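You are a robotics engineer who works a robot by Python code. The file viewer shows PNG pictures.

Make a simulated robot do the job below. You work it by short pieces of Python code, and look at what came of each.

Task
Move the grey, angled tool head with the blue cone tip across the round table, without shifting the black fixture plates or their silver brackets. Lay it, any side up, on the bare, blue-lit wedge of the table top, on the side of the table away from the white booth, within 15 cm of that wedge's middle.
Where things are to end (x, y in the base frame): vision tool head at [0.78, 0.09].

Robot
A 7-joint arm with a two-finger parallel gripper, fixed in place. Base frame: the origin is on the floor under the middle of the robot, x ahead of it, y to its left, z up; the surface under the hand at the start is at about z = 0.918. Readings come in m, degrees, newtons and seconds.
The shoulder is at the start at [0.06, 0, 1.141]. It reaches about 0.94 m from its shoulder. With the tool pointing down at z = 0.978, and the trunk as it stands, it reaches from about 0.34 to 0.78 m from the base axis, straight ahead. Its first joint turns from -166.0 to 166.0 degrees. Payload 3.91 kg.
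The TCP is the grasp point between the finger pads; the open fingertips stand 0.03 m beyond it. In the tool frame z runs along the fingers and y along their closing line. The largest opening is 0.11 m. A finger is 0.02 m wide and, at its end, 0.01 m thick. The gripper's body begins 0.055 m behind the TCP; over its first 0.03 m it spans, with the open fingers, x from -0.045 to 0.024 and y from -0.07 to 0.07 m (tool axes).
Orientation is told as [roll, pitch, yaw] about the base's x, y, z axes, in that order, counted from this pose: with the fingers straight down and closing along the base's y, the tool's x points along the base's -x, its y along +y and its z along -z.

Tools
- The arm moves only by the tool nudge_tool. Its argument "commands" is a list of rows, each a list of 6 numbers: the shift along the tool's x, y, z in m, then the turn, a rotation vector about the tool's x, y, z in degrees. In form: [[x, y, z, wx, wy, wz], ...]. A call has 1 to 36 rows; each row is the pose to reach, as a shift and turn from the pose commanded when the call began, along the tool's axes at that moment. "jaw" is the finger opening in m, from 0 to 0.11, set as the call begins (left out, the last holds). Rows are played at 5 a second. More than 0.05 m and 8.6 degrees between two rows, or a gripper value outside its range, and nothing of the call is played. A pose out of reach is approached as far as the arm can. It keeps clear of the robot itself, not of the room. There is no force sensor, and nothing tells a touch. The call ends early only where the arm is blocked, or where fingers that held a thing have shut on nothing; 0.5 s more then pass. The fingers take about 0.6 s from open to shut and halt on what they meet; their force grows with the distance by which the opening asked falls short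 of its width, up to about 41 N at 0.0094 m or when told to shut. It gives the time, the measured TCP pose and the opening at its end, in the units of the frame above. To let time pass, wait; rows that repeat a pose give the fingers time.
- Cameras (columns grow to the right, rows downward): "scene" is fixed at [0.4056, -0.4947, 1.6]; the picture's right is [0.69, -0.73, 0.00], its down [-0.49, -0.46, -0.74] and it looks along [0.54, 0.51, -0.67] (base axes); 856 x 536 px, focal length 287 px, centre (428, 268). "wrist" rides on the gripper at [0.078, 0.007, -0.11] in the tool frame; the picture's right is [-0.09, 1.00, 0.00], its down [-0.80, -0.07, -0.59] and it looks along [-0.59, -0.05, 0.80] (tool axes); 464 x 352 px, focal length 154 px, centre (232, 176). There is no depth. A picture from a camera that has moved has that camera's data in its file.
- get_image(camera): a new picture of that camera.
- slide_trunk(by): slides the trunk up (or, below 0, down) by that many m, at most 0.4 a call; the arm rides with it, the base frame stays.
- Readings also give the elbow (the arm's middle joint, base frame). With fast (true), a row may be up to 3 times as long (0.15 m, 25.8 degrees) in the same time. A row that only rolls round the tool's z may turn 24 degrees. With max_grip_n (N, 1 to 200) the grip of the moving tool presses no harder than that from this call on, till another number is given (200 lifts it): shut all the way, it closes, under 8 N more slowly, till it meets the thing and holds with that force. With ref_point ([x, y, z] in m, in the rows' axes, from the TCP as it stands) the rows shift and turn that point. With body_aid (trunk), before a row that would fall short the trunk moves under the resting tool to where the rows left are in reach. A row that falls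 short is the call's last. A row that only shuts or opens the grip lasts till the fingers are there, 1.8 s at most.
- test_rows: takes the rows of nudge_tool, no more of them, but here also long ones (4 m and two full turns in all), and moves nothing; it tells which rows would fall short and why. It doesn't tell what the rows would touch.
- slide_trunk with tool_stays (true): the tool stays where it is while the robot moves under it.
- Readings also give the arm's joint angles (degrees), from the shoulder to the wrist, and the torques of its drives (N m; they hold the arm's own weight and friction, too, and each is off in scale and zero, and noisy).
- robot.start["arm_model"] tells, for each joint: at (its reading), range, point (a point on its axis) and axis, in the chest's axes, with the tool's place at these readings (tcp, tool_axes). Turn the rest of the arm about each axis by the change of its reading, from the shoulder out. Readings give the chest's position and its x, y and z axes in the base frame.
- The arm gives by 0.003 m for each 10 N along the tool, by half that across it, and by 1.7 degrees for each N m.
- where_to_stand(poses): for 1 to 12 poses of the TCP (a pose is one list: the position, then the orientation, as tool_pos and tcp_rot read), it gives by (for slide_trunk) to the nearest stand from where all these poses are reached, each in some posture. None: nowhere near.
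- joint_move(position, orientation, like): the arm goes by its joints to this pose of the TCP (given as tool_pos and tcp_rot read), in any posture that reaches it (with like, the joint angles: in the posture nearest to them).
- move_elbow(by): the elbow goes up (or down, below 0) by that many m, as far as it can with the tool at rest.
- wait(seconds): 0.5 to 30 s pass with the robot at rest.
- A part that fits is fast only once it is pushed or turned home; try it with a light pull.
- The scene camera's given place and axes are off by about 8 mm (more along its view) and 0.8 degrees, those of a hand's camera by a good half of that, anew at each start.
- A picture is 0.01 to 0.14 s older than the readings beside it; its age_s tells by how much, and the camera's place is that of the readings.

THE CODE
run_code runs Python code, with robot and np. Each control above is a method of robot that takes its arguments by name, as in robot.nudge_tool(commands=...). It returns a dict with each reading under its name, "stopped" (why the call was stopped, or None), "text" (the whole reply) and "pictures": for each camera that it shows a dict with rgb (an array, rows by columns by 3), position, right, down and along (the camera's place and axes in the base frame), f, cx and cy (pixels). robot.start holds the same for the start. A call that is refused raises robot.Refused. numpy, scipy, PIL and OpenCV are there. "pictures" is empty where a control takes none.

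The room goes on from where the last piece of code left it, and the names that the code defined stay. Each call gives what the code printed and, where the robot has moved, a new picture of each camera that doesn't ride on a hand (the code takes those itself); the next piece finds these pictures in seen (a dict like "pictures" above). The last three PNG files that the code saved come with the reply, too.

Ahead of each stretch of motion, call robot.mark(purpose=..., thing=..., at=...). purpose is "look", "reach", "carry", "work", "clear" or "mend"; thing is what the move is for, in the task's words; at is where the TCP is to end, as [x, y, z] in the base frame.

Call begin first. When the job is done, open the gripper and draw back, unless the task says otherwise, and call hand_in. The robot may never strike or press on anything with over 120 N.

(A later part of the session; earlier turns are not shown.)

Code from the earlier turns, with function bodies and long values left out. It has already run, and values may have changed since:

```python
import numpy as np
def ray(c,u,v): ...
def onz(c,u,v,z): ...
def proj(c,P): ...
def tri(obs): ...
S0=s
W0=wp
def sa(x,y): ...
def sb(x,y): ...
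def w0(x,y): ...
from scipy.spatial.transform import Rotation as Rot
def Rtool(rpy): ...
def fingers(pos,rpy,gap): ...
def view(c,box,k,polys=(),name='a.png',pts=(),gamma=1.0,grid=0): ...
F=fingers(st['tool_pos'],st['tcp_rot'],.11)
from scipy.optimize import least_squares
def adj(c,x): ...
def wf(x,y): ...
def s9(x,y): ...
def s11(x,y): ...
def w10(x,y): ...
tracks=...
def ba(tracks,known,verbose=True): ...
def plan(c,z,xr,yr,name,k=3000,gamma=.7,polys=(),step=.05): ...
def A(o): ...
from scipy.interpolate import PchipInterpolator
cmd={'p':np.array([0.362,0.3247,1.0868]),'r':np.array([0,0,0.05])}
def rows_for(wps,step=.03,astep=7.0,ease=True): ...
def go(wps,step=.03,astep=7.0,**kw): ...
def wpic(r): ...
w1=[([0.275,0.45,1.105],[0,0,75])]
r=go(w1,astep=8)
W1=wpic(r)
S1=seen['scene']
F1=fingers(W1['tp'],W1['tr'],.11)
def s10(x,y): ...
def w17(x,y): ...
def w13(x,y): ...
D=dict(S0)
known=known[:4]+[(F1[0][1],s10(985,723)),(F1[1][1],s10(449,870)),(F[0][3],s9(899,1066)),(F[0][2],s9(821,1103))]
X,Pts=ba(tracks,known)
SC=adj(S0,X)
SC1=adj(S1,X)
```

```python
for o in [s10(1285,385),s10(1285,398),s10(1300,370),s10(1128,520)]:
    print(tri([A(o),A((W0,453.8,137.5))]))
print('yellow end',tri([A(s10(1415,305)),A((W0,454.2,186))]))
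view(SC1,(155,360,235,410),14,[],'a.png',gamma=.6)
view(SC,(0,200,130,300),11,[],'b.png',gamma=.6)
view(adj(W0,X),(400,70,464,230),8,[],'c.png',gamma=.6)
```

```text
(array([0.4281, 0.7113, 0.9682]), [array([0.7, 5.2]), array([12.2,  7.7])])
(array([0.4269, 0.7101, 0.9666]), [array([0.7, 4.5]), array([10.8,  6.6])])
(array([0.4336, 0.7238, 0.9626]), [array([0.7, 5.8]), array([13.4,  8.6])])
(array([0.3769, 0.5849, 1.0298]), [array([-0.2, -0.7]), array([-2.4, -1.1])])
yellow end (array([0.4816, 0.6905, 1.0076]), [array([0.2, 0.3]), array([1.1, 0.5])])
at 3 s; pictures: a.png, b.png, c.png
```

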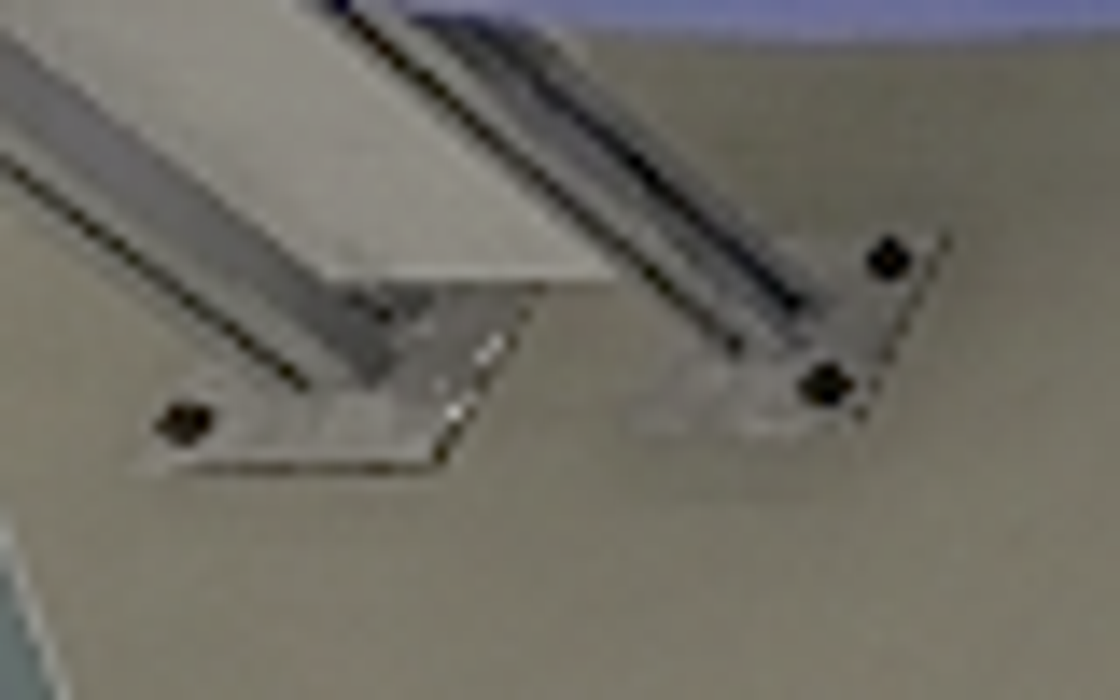

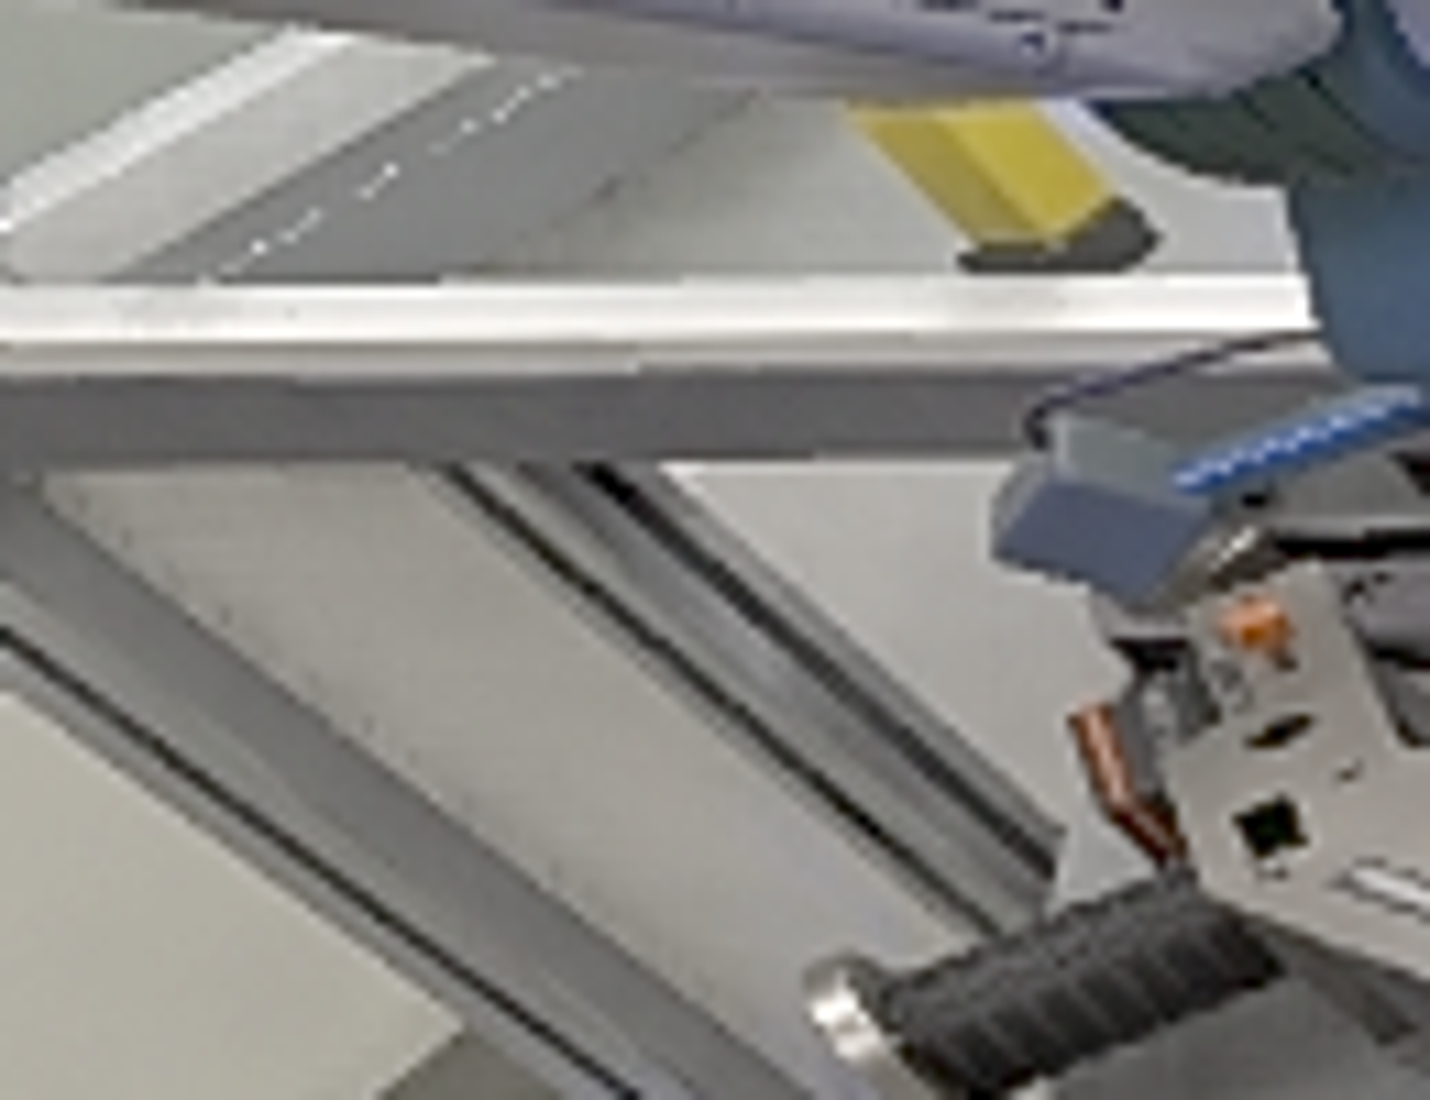

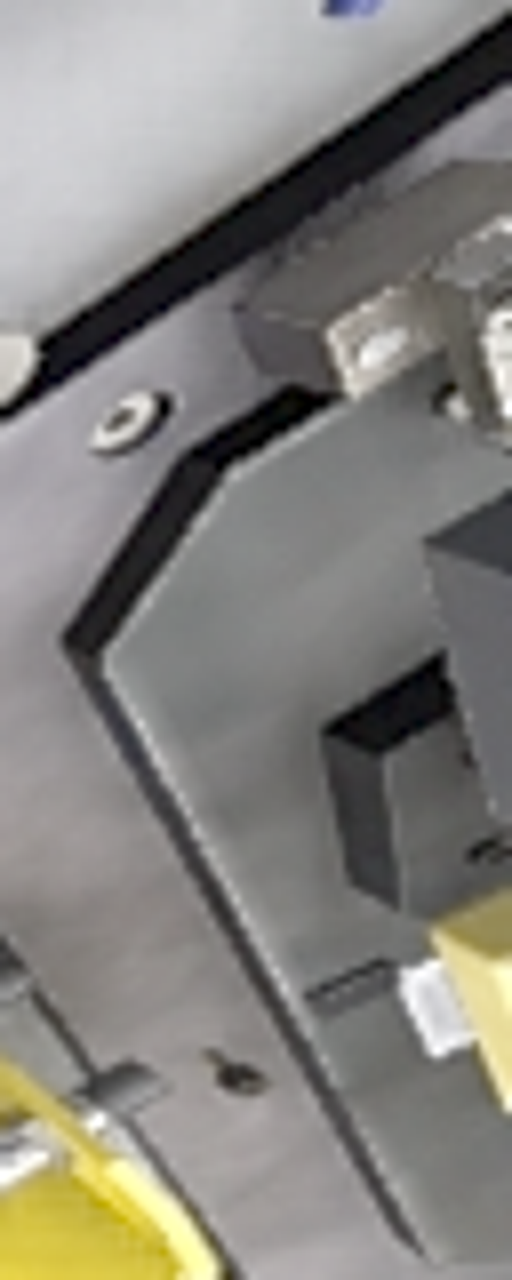

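```python
c=adj(W0,X);Rw=Rtool(W0['tr'])
for u,v in [(88,920),(1197,890),(258,695),(1068,650)]:
    p,d=ray(c,u/3,v/3);p=Rw.T@(p-W0['tp']);d=Rw.T@d
    print('housing',(p+d*(0.021-p[0])/d[0]).round(3))
w2=[([0.232,0.583,1.045],[0,0,114.5])]
robot.mark(purpose='reach',thing='grey angled tool head',at=w2[-1][0])
r=go(w2,jaw=0.084)
W2=wpic(r)
view(W2,(0,0,464,352),3,[],'c.png',gamma=.8)
view(adj(W2,X),(130,50,330,210),7,[],'a.png',gamma=.8,pts=[Pts[k] for k in('c1','c2','c3','c4','ts1','ts2','ts3','tip')])
```

```text
housing [ 0.021 -0.054 -0.097]
housing [ 0.021  0.053 -0.098]
housing [ 0.021 -0.057 -0.071]
housing [ 0.021  0.058 -0.072]
t: 4.6
tool_pos: [0.2309, 0.5836, 1.0457]
tcp_rot: [-0.1, -0.2, 114.7]
finger_gap: 0.084
joint angles: [-56.5, 45.9, 28.7, 77.4, -22.9, 62.2, -26.1]
joint torques: [1.19, -20.98, 2.13, -7.6, 0.16, -0.02, 0.09]
elbow: [0.2071, 0.2529, 1.379]
joints allow a turn about the tool's z of: [240.0, -170.0]
trunk travel left (down, up): [-0.586, 0.024]
chest position: [0.0003, -0.0005, 1.1408]
chest axes: [[1.0, 0.0, 0.0001], [0.0, 1.0, -0.0001], [-0.0001, 0.0001, 1.0]]
at 5 s; pictures: scene, c.png, a.png
```

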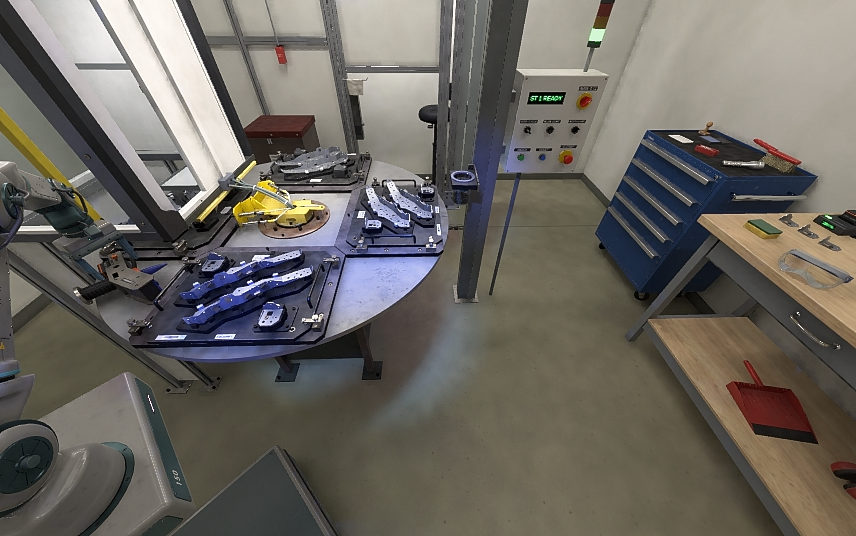

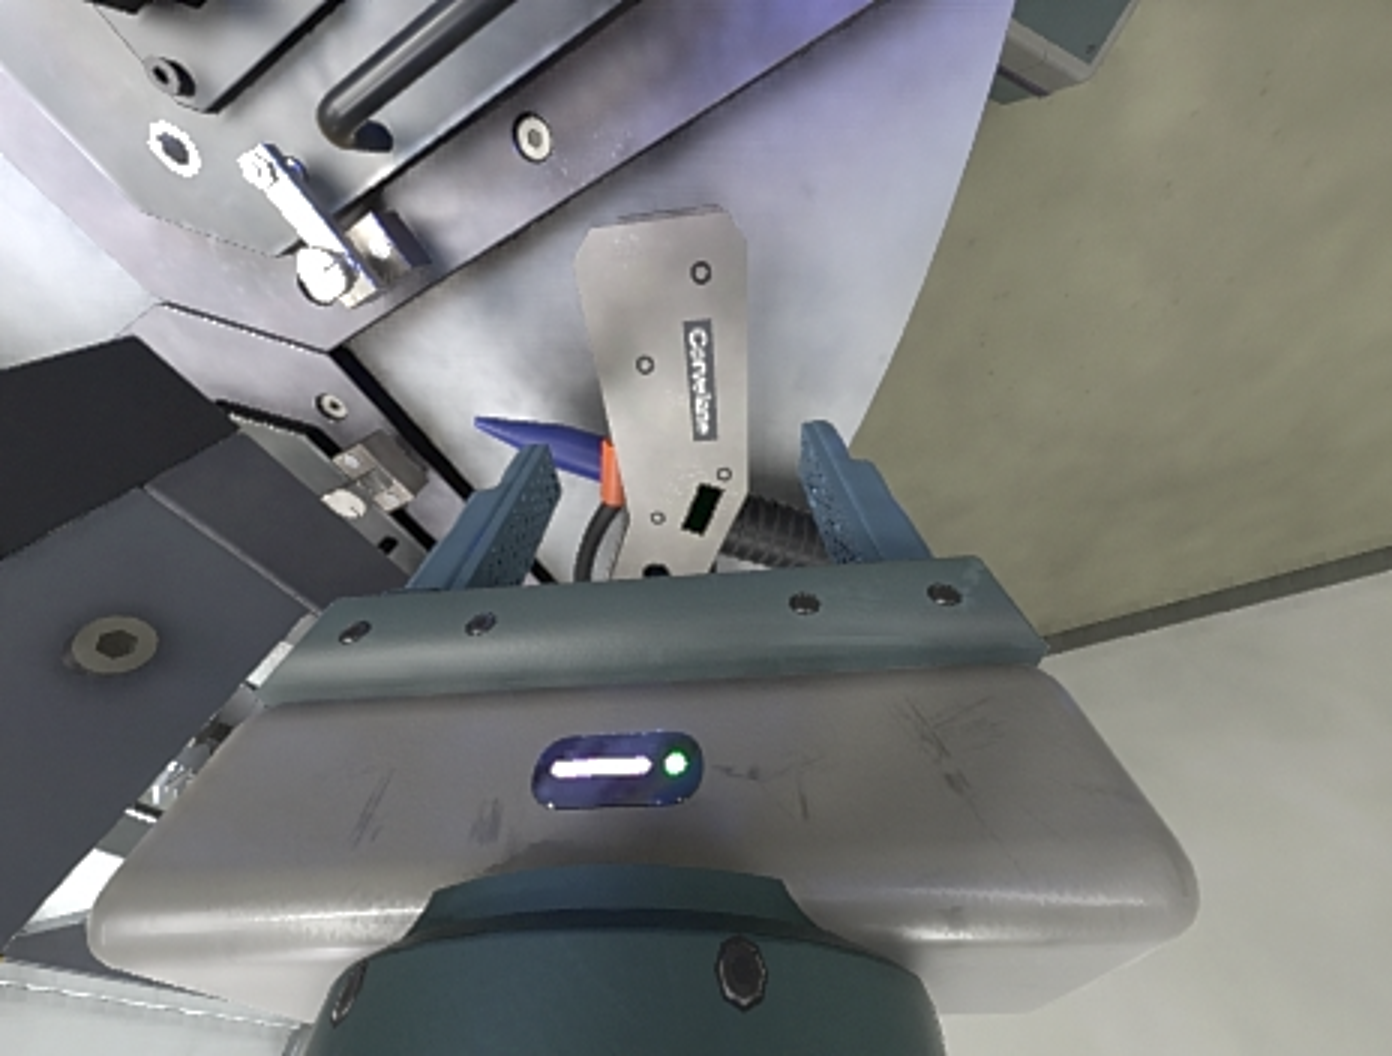

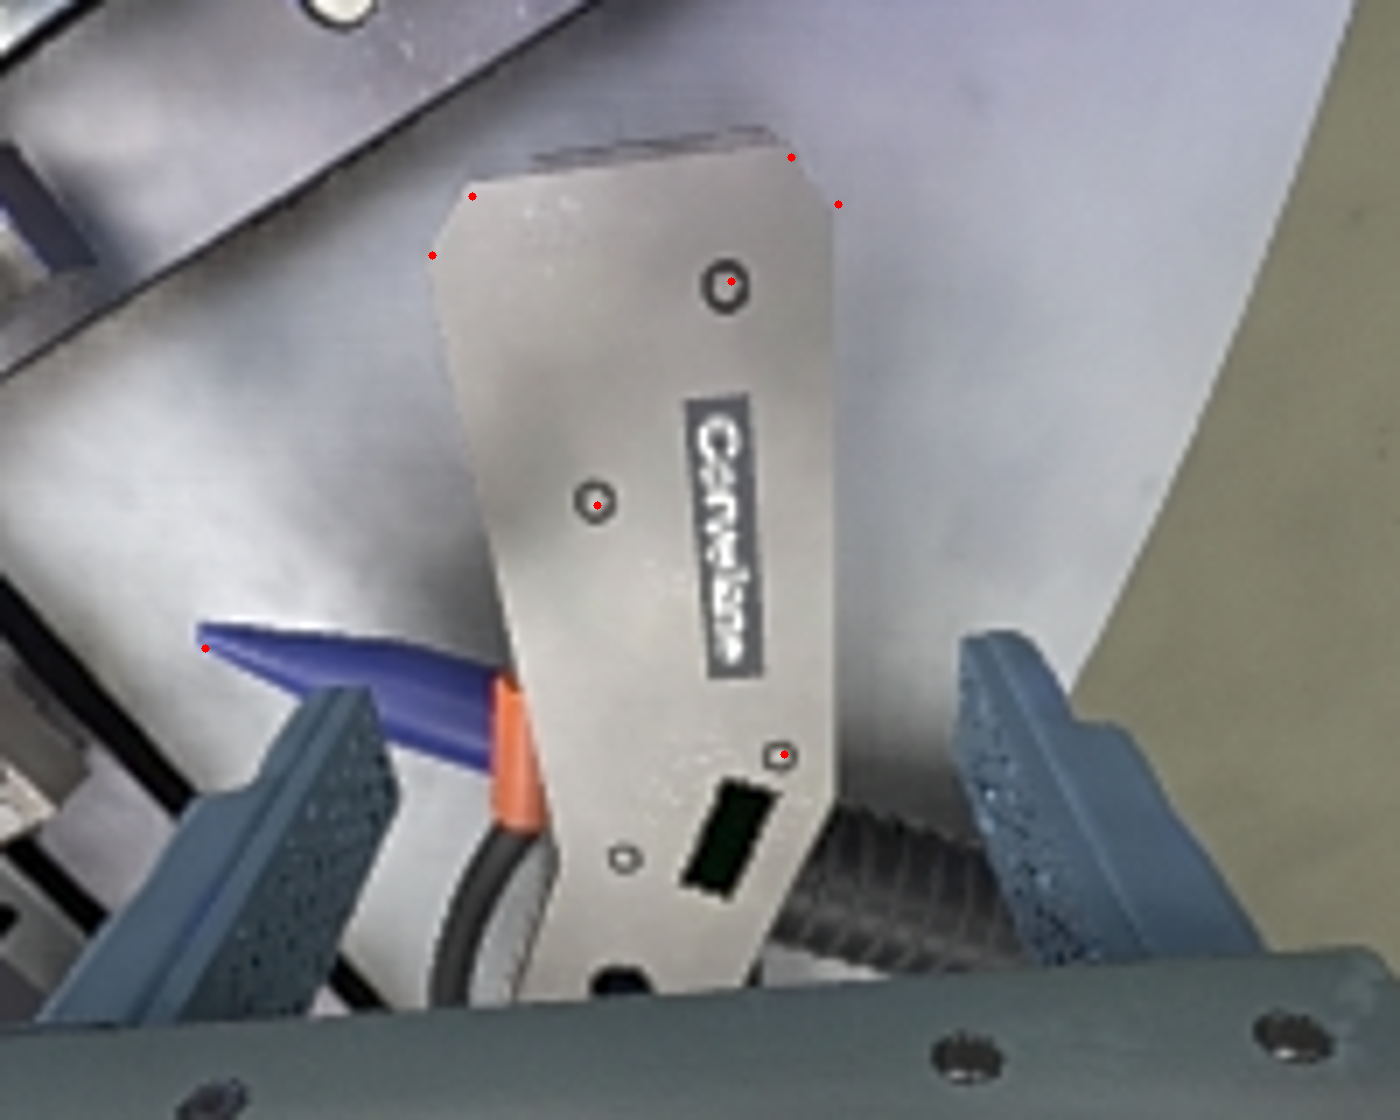

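```python
S2=seen['scene']
def w27(x,y): return (W2,x/7+130,y/7+50)
def w23(x,y): return (W2,x/3,y/3)
for k,o in {'c1':w27(430,256),'c2':w27(470,186),'c3':w27(782,146),'c4':w27(833,212),'ts1':w27(725,286),'ts2':w27(595,501),'ts3':w27(779,756),'tip':w27(199,634),'screw1':w23(533,137),'ring':w23(174,148),'apex':w23(329,352)}.items(): tracks[k].append(o)
tracks['ts4']=[s10(628,800),w27(625,858)]
tracks['post']=[s10(1128,520),(W0,453.3,137.7),w23(240,430)]
tracks['postR']=[s10(1287,390),w23(134,335)]
tracks['bolt']=[s10(825,337),w23(115,644)]
tracks['railtop']=[s10(962,424),w23(145,485)]
tracks['orange']=[s10(745,780),w27(518,828)]
tracks['bendR']=[s10(672,772),w27(558,860)]
tracks['bendL']=[s10(500,915),w27(835,795)]
X,Pts=ba(tracks,known)
SC=adj(S0,X);SC1=adj(S1,X);WC2=adj(W2,X)
zt=np.mean([Pts[k][2] for k in('ts1','ts2','ts3','ts4','c1','c2','c3','c4')]);print(zt)
eL=[onz(WC2,*w27(*p)[1:],zt) for p in[(833,230),(835,780)]];eR=[onz(WC2,*w27(*p)[1:],zt) for p in[(432,275),(516,665)]]
for e in(eL,eR): d=e[1]-e[0];print(e,np.degrees(np.arctan2(d[1],d[0])))
G=[0.230,0.588,0.965]
plan(WC2,zt,(0.1,.4),(.48,.74),'a.png',4500,gamma=.9,step=.02,polys=fingers(G,[0,0,114.5],.084)+fingers(G,[0,0,114.5],.058))
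view(adj(S2,X),(30,190,180,320),10,[],'b.png',gamma=.6)
```

```text
scene [-0.0021 -0.0024 -0.0012] [-1.14  0.5  -0.15] wrist [-0.0018  0.0057 -0.0019] [-0.14 -0.14 -0.03]
sq [0.4325 0.4925 0.9595] [[0.0, -0.1], [-0.0, -0.1]]
bar1 [0.2815 0.2773 0.9273] [[0.0, -0.0], [-0.0, -0.0]]
bar2 [0.2721 0.2684 0.9255] [[-0.1, 0.1], [0.0, 0.1]]
fx1 [0.3369 0.221  0.9267] [[-0.6, 0.8], [0.2, 0.6]]
fx2 [0.3293 0.2115 0.9259] [[-0.0, 0.1], [0.0, 0.0]]
fx3 [0.3634 0.1747 0.9278] [[0.1, -0.2], [-0.0, -0.1]]
fx4 [0.3732 0.184  0.929 ] [[-0.1, 0.1], [0.0, 0.1]]
c1 [0.2847 0.5426 0.9714] [[-0.2, 0.4], [0.0, -0.0], [-0.3, 0.1], [-0.0, 0.0]]
c2 [0.2811 0.5321 0.9704] [[-0.7, -0.1], [-0.2, 0.1], [-0.0, 0.0], [-0.1, 0.1]]
inner [0.4947 0.6605 0.8938] [[-0.0, 0.1], [0.0, 0.0]]
plateA [0.2901 0.4098 0.9399] [[-0.4, 0.5], [0.3, 0.3], [0.0, -0.2]]
foot [0.26   0.424  0.9311] [[0.6, -0.1], [-0.2, -0.9], [-0.9, 0.4]]
screw1 [0.3162 0.5155 0.9193] [[-0.3, -0.2], [-0.3, 1.0], [0.6, 0.7], [0.6, -0.1]]
screw2 [0.2318 0.4278 0.9145] [[1.9, -0.2], [0.2, -0.7], [-0.7, -0.1]]
ring [0.4401 0.5636 0.9316] [[0.0, 0.5], [0.5, -0.1], [0.1, -0.1]]
h1 [0.3369 0.3916 0.9599] [[0.3, 0.3], [0.2, -0.4]]
h2 [0.3748 0.3975 0.9586] [[0.1, 0.1], [0.1, -0.1]]
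h3 [0.3556 0.2935 0.9575] [[0.2, 0.2], [0.1, -0.2]]
h4 [0.3897 0.3026 0.9574] [[0.4, 0.4], [0.2, -0.4]]
h5 [0.4262 0.292  0.9578] [[0.2, 0.2], [0.1, -0.2]]
h6 [0.473  0.2866 0.9552] [[0.1, 0.2], [0.1, -0.1]]
ts1 [0.2417 0.5317 0.97  ] [[0.2, -0.2], [0.2, -0.1], [0.0, -0.0]]
ts2 [0.2517 0.5696 0.9703] [[-0.1, -0.2], [-0.1, -0.2], [-0.0, 0.1]]
ts3 [0.2035 0.606  0.9694] [[0.0, 0.0], [-0.0, 0.0], [0.0, 0.0]]
c3 [0.2396 0.5125 0.9685] [[0.1, -0.3], [-0.6, -0.1], [0.4, 0.2]]
c4 [0.23   0.5174 0.9695] [[0.5, -0.4], [0.6, -0.1], [-0.0, -0.0]]
bot [0.2806 0.532  0.9003] [[-0.0, -0.0], [-0.0, 0.0]]
bot3 [0.2385 0.5163 0.8932] [[-0.2, -0.2], [-0.2, 0.3]]
tip [0.3247 0.6375 0.9349] [[-0.3, -0.5], [-0.1, 0.4], [0.5, 0.1]]
bar3 [0.2293 0.3319 0.9284] [[0.2, -0.2], [0.1, -0.1]]
tie [0.7094 0.7652 1.0207] [[0.1, 0.1], [0.0, 0.0]]
apex [0.4024 0.6332 0.9179] [[0.2, -0.6], [-0.0, -0.2], [0.1, -0.1]]
ts4 [0.2257 0.6398 0.9698] [[-0.3, 0.2], [-0.2, -0.0]]
post [0.3919 0.6382 0.9915] [[6.8, -0.7], [0.2, -5.1], [-0.4, -0.1]]
postR [0.413  0.608  0.9963] [[-0.1, 12.2], [-0.2, 0.2]]
bolt [0.3421 0.6234 1.0923] [[0.1, 0.6], [-0.0, 0.1]]
railtop [0.3565 0.6065 1.0618] [[0.0, 0.4], [-0.0, 0.1]]
orange [0.2487 0.6506 0.9547] [[-0.3, 0.4], [-0.3, -0.0]]
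bendR [0.2388 0.6442 0.971 ] [[-0.0, 0.0], [-0.0, -0.0]]
bendL [0.1886 0.6123 0.9663] [[-0.2, 0.1], [-0.1, -0.1]]
[[-0.1, -0.3], [1.1, 0.4], [-0.9, -0.0], [-1.5, 0.1], [-1.8, -0.6], [-0.7, -0.2], [0.5, -0.2], [0.3, -0.1]]
0.9699035036749822
[array([0.22909798, 0.51946915, 0.9699035 ]), array([0.19095631, 0.60710407, 0.9699035 ])] 113.52029870019
[array([0.28420936, 0.54519947, 0.9699035 ]), array([0.25738798, 0.60388444, 0.9699035 ])] 114.56229820613241
at 5 s; pictures: a.png, b.png
```

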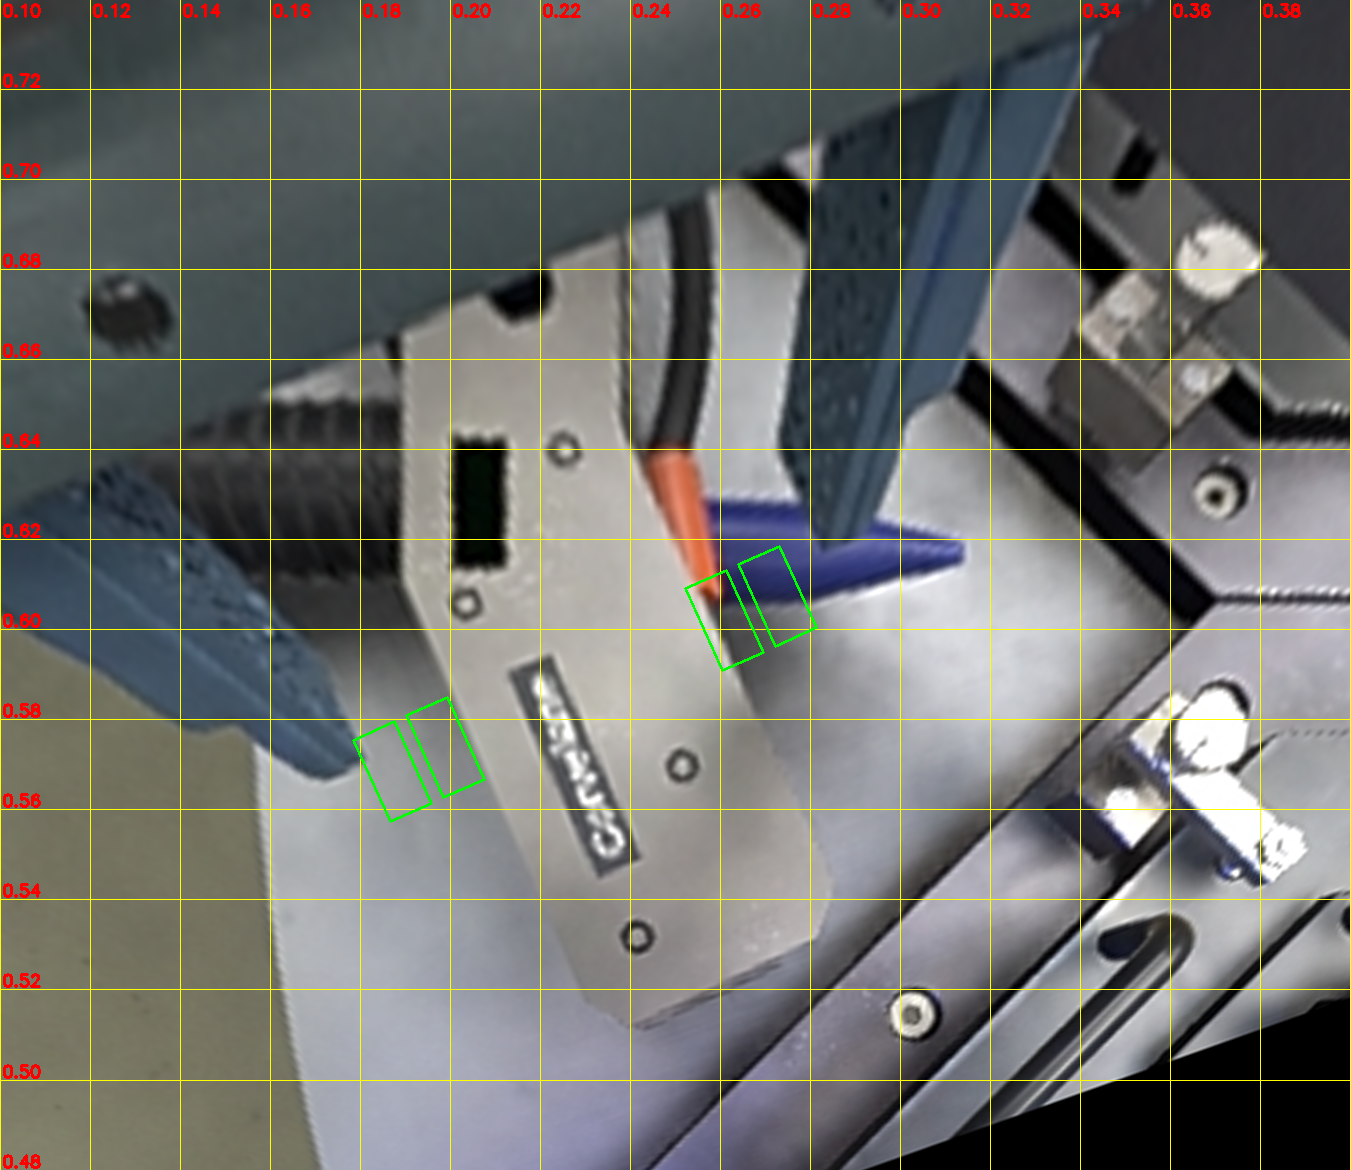

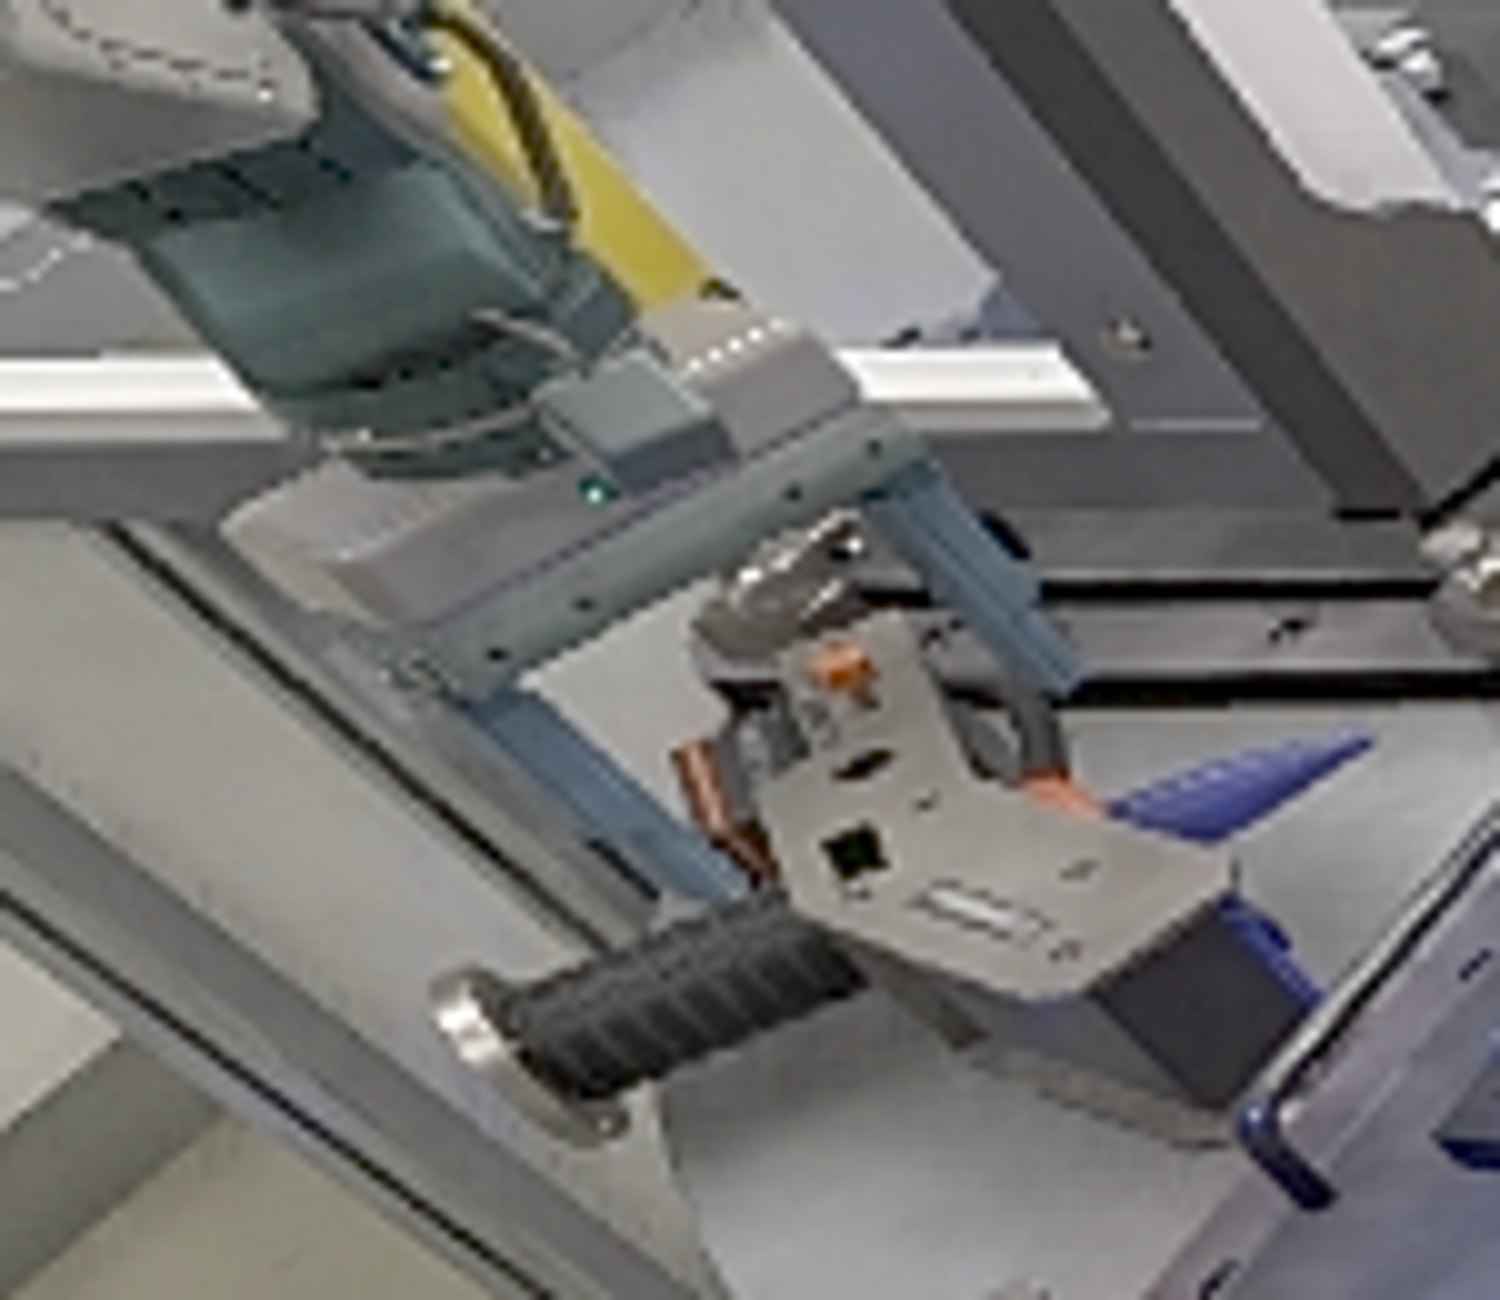

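```python
tracks['post']=[s10(1128,520),(W0,453.3,137.7),w23(134,335)];del tracks['postR']
X,Pts=ba(tracks,known,verbose=False)
print({k:Pts[k].round(4).tolist() for k in('post','ts1','ts2','ts3','tip','apex','railtop','bot','bot3')})
G=[0.2325,0.587,0.956]
robot.mark(purpose='reach',thing='grey angled tool head',at=G)
r=go([(G,[0,0,114.0])],step=.02,jaw=0.078)
if r['stopped'] is None and abs(r['tool_pos'][2]-G[2])<.003:
    rq0=np.array(r['joint torques'])
    r=robot.nudge_tool(commands=[[0]*6],jaw=0.0);print(r['text'])
W3=wpic(r)
view(adj(W3,X),(0,0,464,352),3,[],'c.png',gamma=.8,pts=[Pts[k] for k in('c1','c2','c3','c4','ts1','ts2','ts3','ts4','tip')])
```

```text
{'post': [0.3788, 0.5869, 1.0296], 'ts1': [0.2417, 0.5319, 0.9699], 'ts2': [0.2516, 0.5697, 0.9704], 'ts3': [0.2035, 0.606, 0.9695], 'tip': [0.3247, 0.6375, 0.935], 'apex': [0.4022, 0.6334, 0.9177], 'railtop': [0.3559, 0.6062, 1.0619], 'bot': [0.2807, 0.5326, 0.8993], 'bot3': [0.2385, 0.5169, 0.8922]}
t: 6.2
tool_pos: [0.2333, 0.5884, 0.9553]
tcp_rot: [0.1, 0.0, 114.1]
finger_gap: 0.078
joint angles: [-58.2, 53.3, 25.9, 78.7, -25.7, 53.7, -23.9]
joint torques: [1.2, -22.91, 1.83, -7.04, 0.0, -0.04, 0.06]
elbow: [0.2178, 0.2857, 1.3413]
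joints allow a turn about the tool's z of: [240.0, -170.0]
trunk travel left (down, up): [-0.586, 0.024]
chest position: [0.0005, -0.0001, 1.1408]
chest axes: [[1.0, 0.0, -0.0001], [0.0, 1.0, -0.0004], [0.0001, 0.0004, 1.0]]
t: 7.4
tool_pos: [0.2328, 0.5867, 0.9558]
tcp_rot: [0.1, 0.0, 114.1]
finger_gap: 0.0598
joint angles: [-58.1, 53.4, 25.9, 78.8, -25.7, 53.7, -24.0]
joint torques: [1.14, -23.33, 2.52, -8.68, 0.21, 0.16, 0.0]
elbow: [0.2178, 0.2857, 1.3413]
joints allow a turn about the tool's z of: [240.0, -170.0]
trunk travel left (down, up): [-0.586, 0.024]
chest position: [0.0005, -0.0002, 1.1407]
chest axes: [[1.0, -0.0001, -0.0001], [0.0001, 1.0, -0.0003], [0.0001, 0.0003, 1.0]]
at 7 s; pictures: scene, c.png
```

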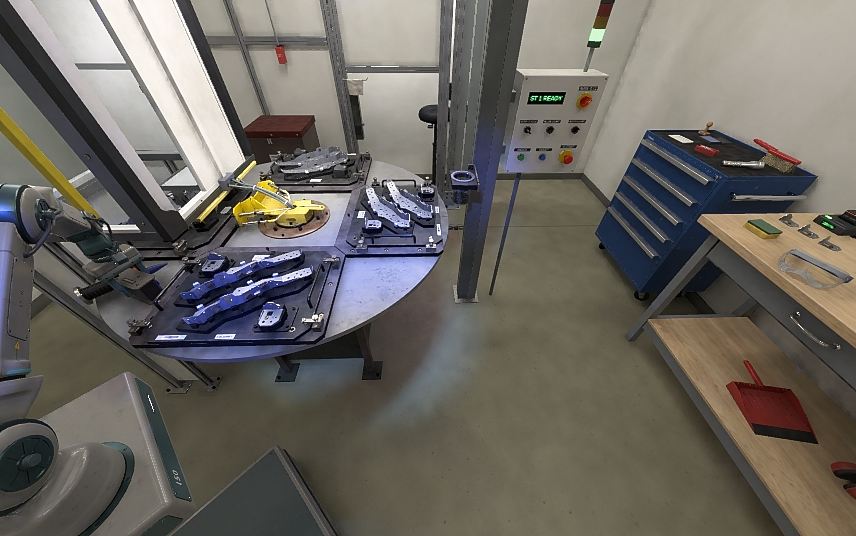

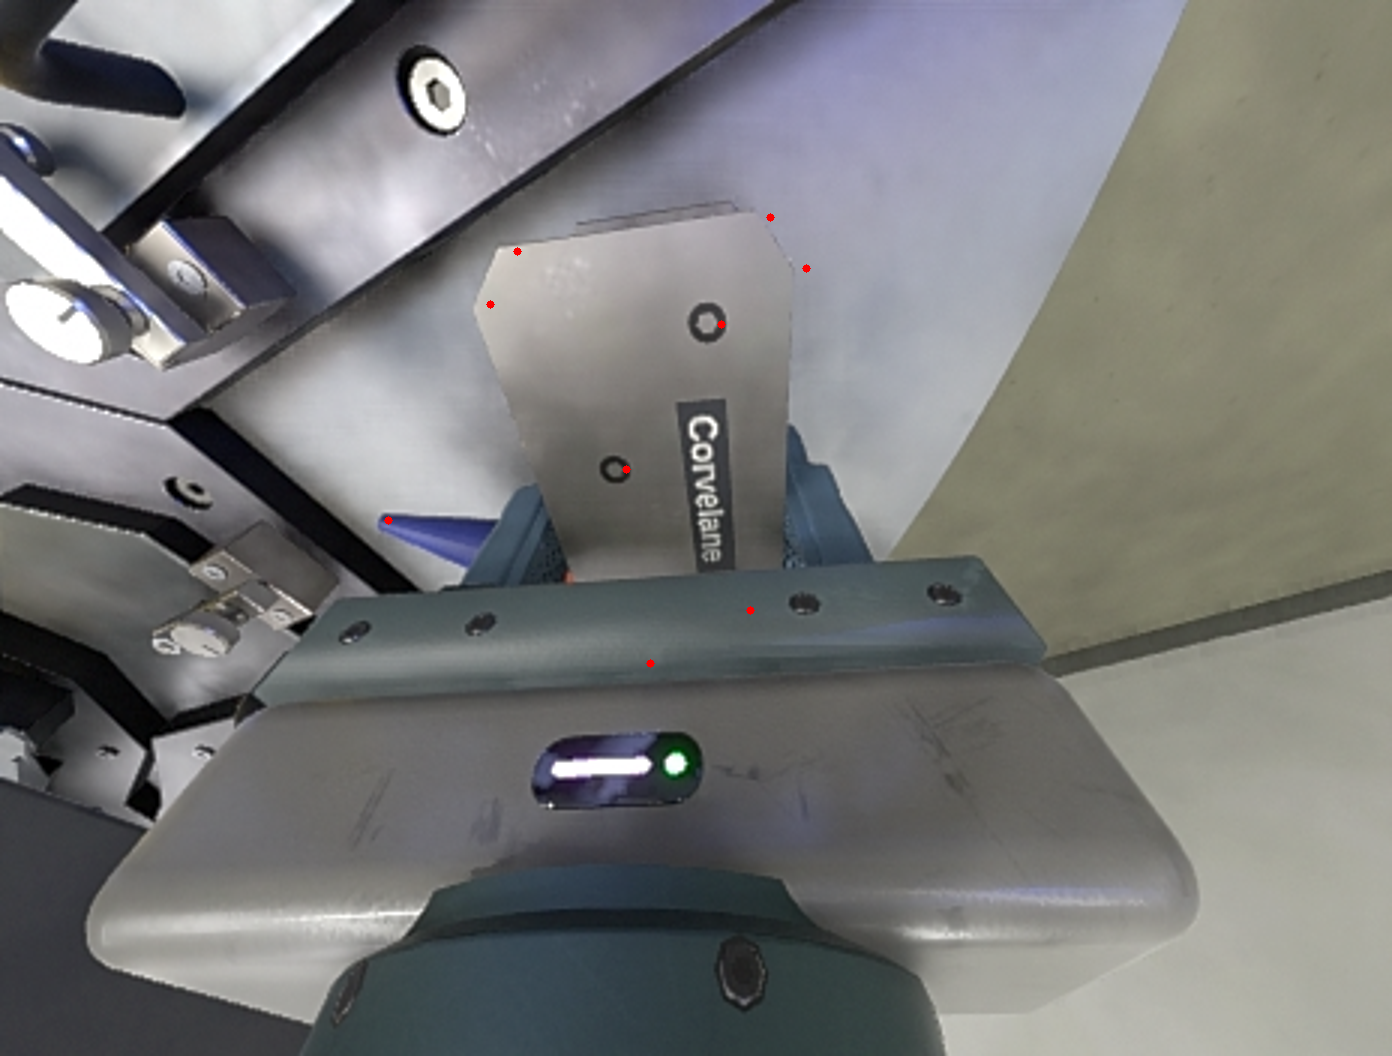

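```python
SC=adj(S0,X);SC1=adj(S1,X)
body=np.array([(0.2396,0.5125),(0.281,0.532),(0.2847,0.5426),(0.239,0.644),(0.238,0.762),(0.206,0.762),(0.206,0.69),(0.189,0.682),(0.189,0.612),(0.23,0.517)])
handle=np.array([(0.189,0.618),(0.122,0.618),(0.122,0.608),(0.11,0.608),(0.11,0.67),(0.122,0.67),(0.122,0.66),(0.189,0.66)])
cone=np.array([(0.245,0.625),(0.28,0.625),(0.325,0.6375),(0.28,0.651),(0.245,0.651)])
extra=np.array([(0.17,0.68),(0.168,0.76),(0.2,0.775),(0.258,0.72),(0.258,0.65)])
parts=[body,handle,cone,extra];Gp=np.array([0.2325,0.587])
def place(p,yaw,pts):
    a=np.radians(yaw-114);R=np.array([[np.cos(a),-np.sin(a)],[np.sin(a),np.cos(a)]]);return (pts-Gp)@R.T+np.array(p[:2])
ap=onz(SC,*sb(724,674)[1:],.917);L=onz(SC,*sb(622,1068)[1:],.917);Rr=onz(SC,*sb(1188,668)[1:],.917)
print('wedge',ap,L,Rr)
edge=np.array([onz(SC,*sb(*p)[1:],.898)[:2] for p in[(660,1078),(800,1015),(950,918),(1080,812),(1170,715),(300,1178),(1238,500),(1000,232)]])
o=least_squares(lambda x:np.linalg.norm(edge-x[:2],axis=1)-x[2],[.78,.63,.66]);print('table',o.x,o.fun.round(3));TC=o.x
allp=np.vstack(parts)
def clear(p,yaw):
    q=place(p,yaw,allp);out=[]
    for E,sg in((L,1),(Rr,-1)):
        d=(E-ap)[:2];d/=np.linalg.norm(d);n=sg*np.array([-d[1],d[0]]);out.append(((q-ap[:2])@n).min())
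    out.append((TC[2]-np.linalg.norm(place(p,yaw,body)-TC[:2],axis=1)).min())
    return np.round(out,3),place(p,yaw,np.array([[.22,.63]]))[0].round(3)
for yaw in(5,15,24,35):
    for p in[(.72,.07),(.73,.06),(.73,.07)]: print(yaw,p,clear(p,yaw))
T=(.728,.068);Ty=20
plan(SC1,.898,(.45,1.1),(-.12,.36),'a.png',2000,polys=[place(T,Ty,q) for q in parts])
lift=[([0.226,0.586,0.974],[0,0,114]),([0.19,0.562,0.99],[0,0,114]),([0.183,0.54,1.035],[0,0,114]),([0.19,0.515,1.08],[0,0,114])]
carry=[([0.25,0.41,1.11],[0,0,102]),([0.44,0.24,1.11],[0,0,62]),([0.66,0.10,1.10],[0,0,26]),([T[0],T[1],1.05],[0,0,Ty])]
print(robot.test_rows(commands=rows_for(lift+carry+[([T[0],T[1],.956],[0,0,Ty])],step=.04,astep=8))['text'])
print('pillar',onz(SC,466,300,0), 'ring',[onz(SC,452,178,z).round(2) for z in(1.0,1.1,1.2)])
```

```text
wedge [0.77787135 0.26143219 0.917     ] [0.54267381 0.02048391 0.917     ] [1.01666562 0.0226173  0.917     ]
table [0.77371345 0.66614213 0.68590939] [ 0.002  0.002 -0.002 -0.002  0.002 -0.001 -0.     0.   ]
5 (0.72, 0.07) (array([0.028, 0.03 , 0.018]), array([0.765, 0.068]))
5 (0.73, 0.06) (array([0.042, 0.03 , 0.007]), array([0.775, 0.058]))
5 (0.73, 0.07) (array([0.035, 0.023, 0.017]), array([0.775, 0.068]))
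15 (0.72, 0.07) (array([0.034, 0.022, 0.036]), array([0.764, 0.076]))
15 (0.73, 0.06) (array([0.048, 0.022, 0.028]), array([0.774, 0.066]))
15 (0.73, 0.07) (array([0.041, 0.015, 0.038]), array([0.774, 0.076]))
24 (0.72, 0.07) (array([0.022, 0.008, 0.03 ]), array([0.763, 0.083]))
24 (0.73, 0.06) (array([0.036, 0.008, 0.022]), array([0.773, 0.073]))
24 (0.73, 0.07) (array([0.029, 0.001, 0.032]), array([0.773, 0.083]))
35 (0.72, 0.07) (array([ 0.004, -0.003,  0.024]), array([0.76, 0.09]))
35 (0.73, 0.06) (array([ 0.018, -0.003,  0.016]), array([0.77, 0.08]))
35 (0.73, 0.07) (array([ 0.011, -0.01 ,  0.026]), array([0.77, 0.09]))
every row is in reach
pillar [1.59714269 0.22508097 0.        ] ring [array([1.39, 0.27, 1.  ]), array([1.22, 0.14, 1.1 ]), array([1.06, 0.01, 1.2 ])]
at 7 s; pictures: scene, a.png
```

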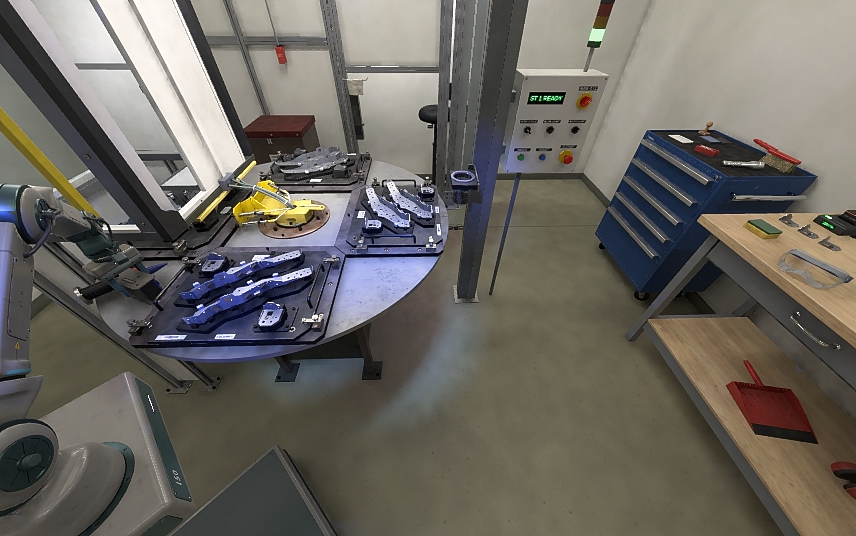

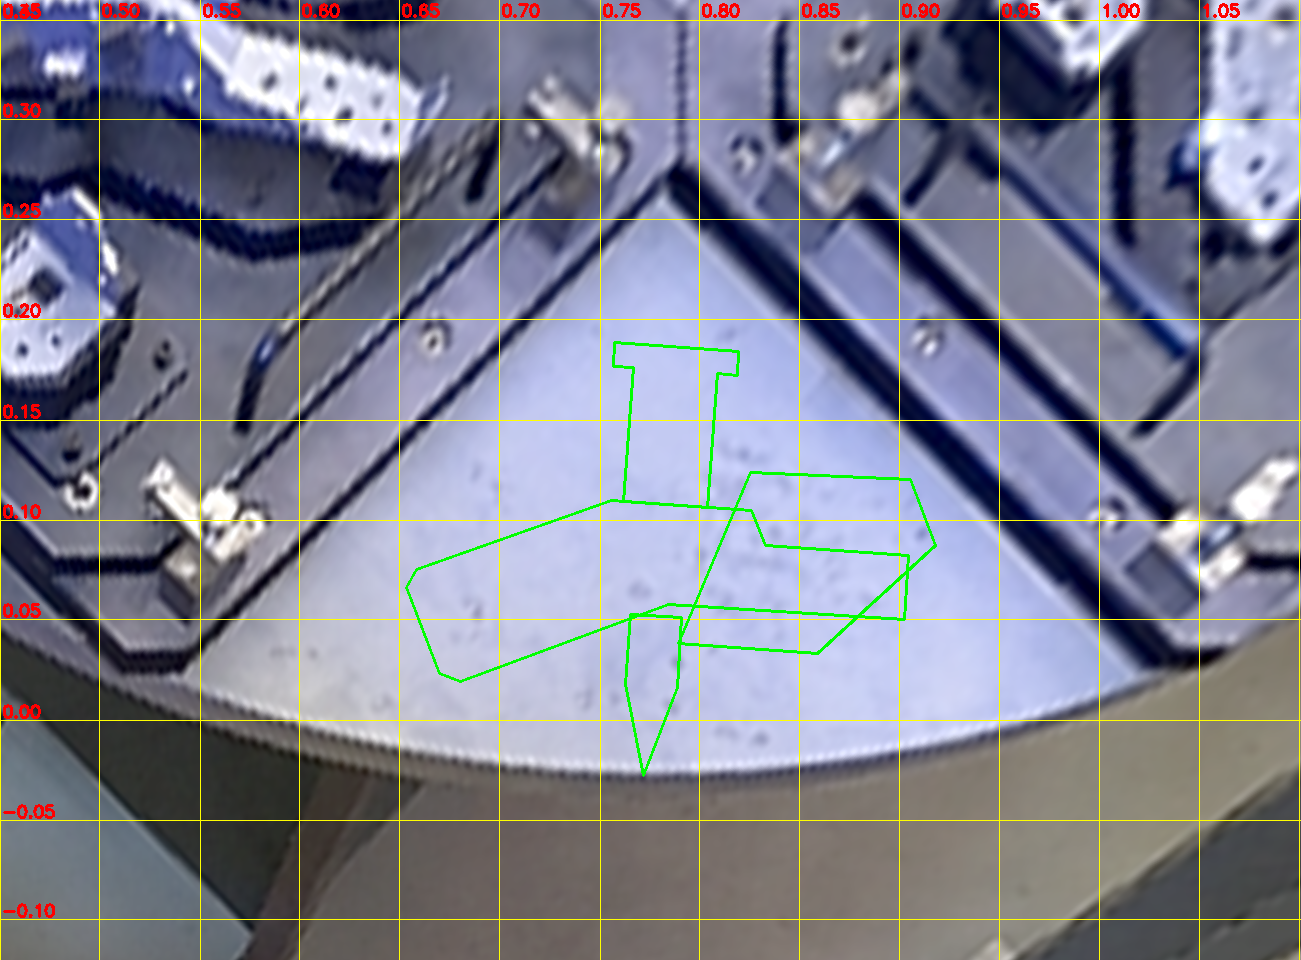

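```python
T=(.722,.072);Ty=11
robot.mark(purpose='carry',thing='grey angled tool head',at=[T[0],T[1],0.956])
r=go(lift,step=.02)
W4=wpic(r)
def held(c,P):
    return c['tp']+Rtool(c['tr'])@Rtool(W3['tr']).T@(np.array(P)+[0.0025,0.001,0]-W3['tp'])
KP=('c1','c2','c3','c4','ts1','ts2','tip')
view(adj(W4,X),(0,0,464,352),3,[],'c.png',gamma=.8,pts=[held(W4,Pts[k]) for k in KP])
S4=robot.get_image(camera='scene')['pictures']['scene']
view(adj(S4,X),(0,150,200,330),7,[],'b.png',gamma=.6,pts=[held(W4,Pts[k]) for k in KP])
```

```text
t: 10.3
tool_pos: [0.1907, 0.5159, 1.0796]
tcp_rot: [0.4, 0.5, 114.0]
finger_gap: 0.0597
joint angles: [-53.6, 33.2, 31.1, 94.4, -19.3, 58.4, -23.1]
joint torques: [0.68, -24.38, 4.02, -12.76, 0.23, -0.56, 0.01]
elbow: [0.181, 0.1999, 1.4403]
joints allow a turn about the tool's z of: [240.0, -180.0]
trunk travel left (down, up): [-0.586, 0.024]
chest position: [-0.0006, 0.0013, 1.1405]
chest axes: [[1.0, 0.0, -0.0003], [0.0, 1.0, -0.0013], [0.0003, 0.0013, 1.0]]
at 10 s; pictures: scene, c.png, b.png
```

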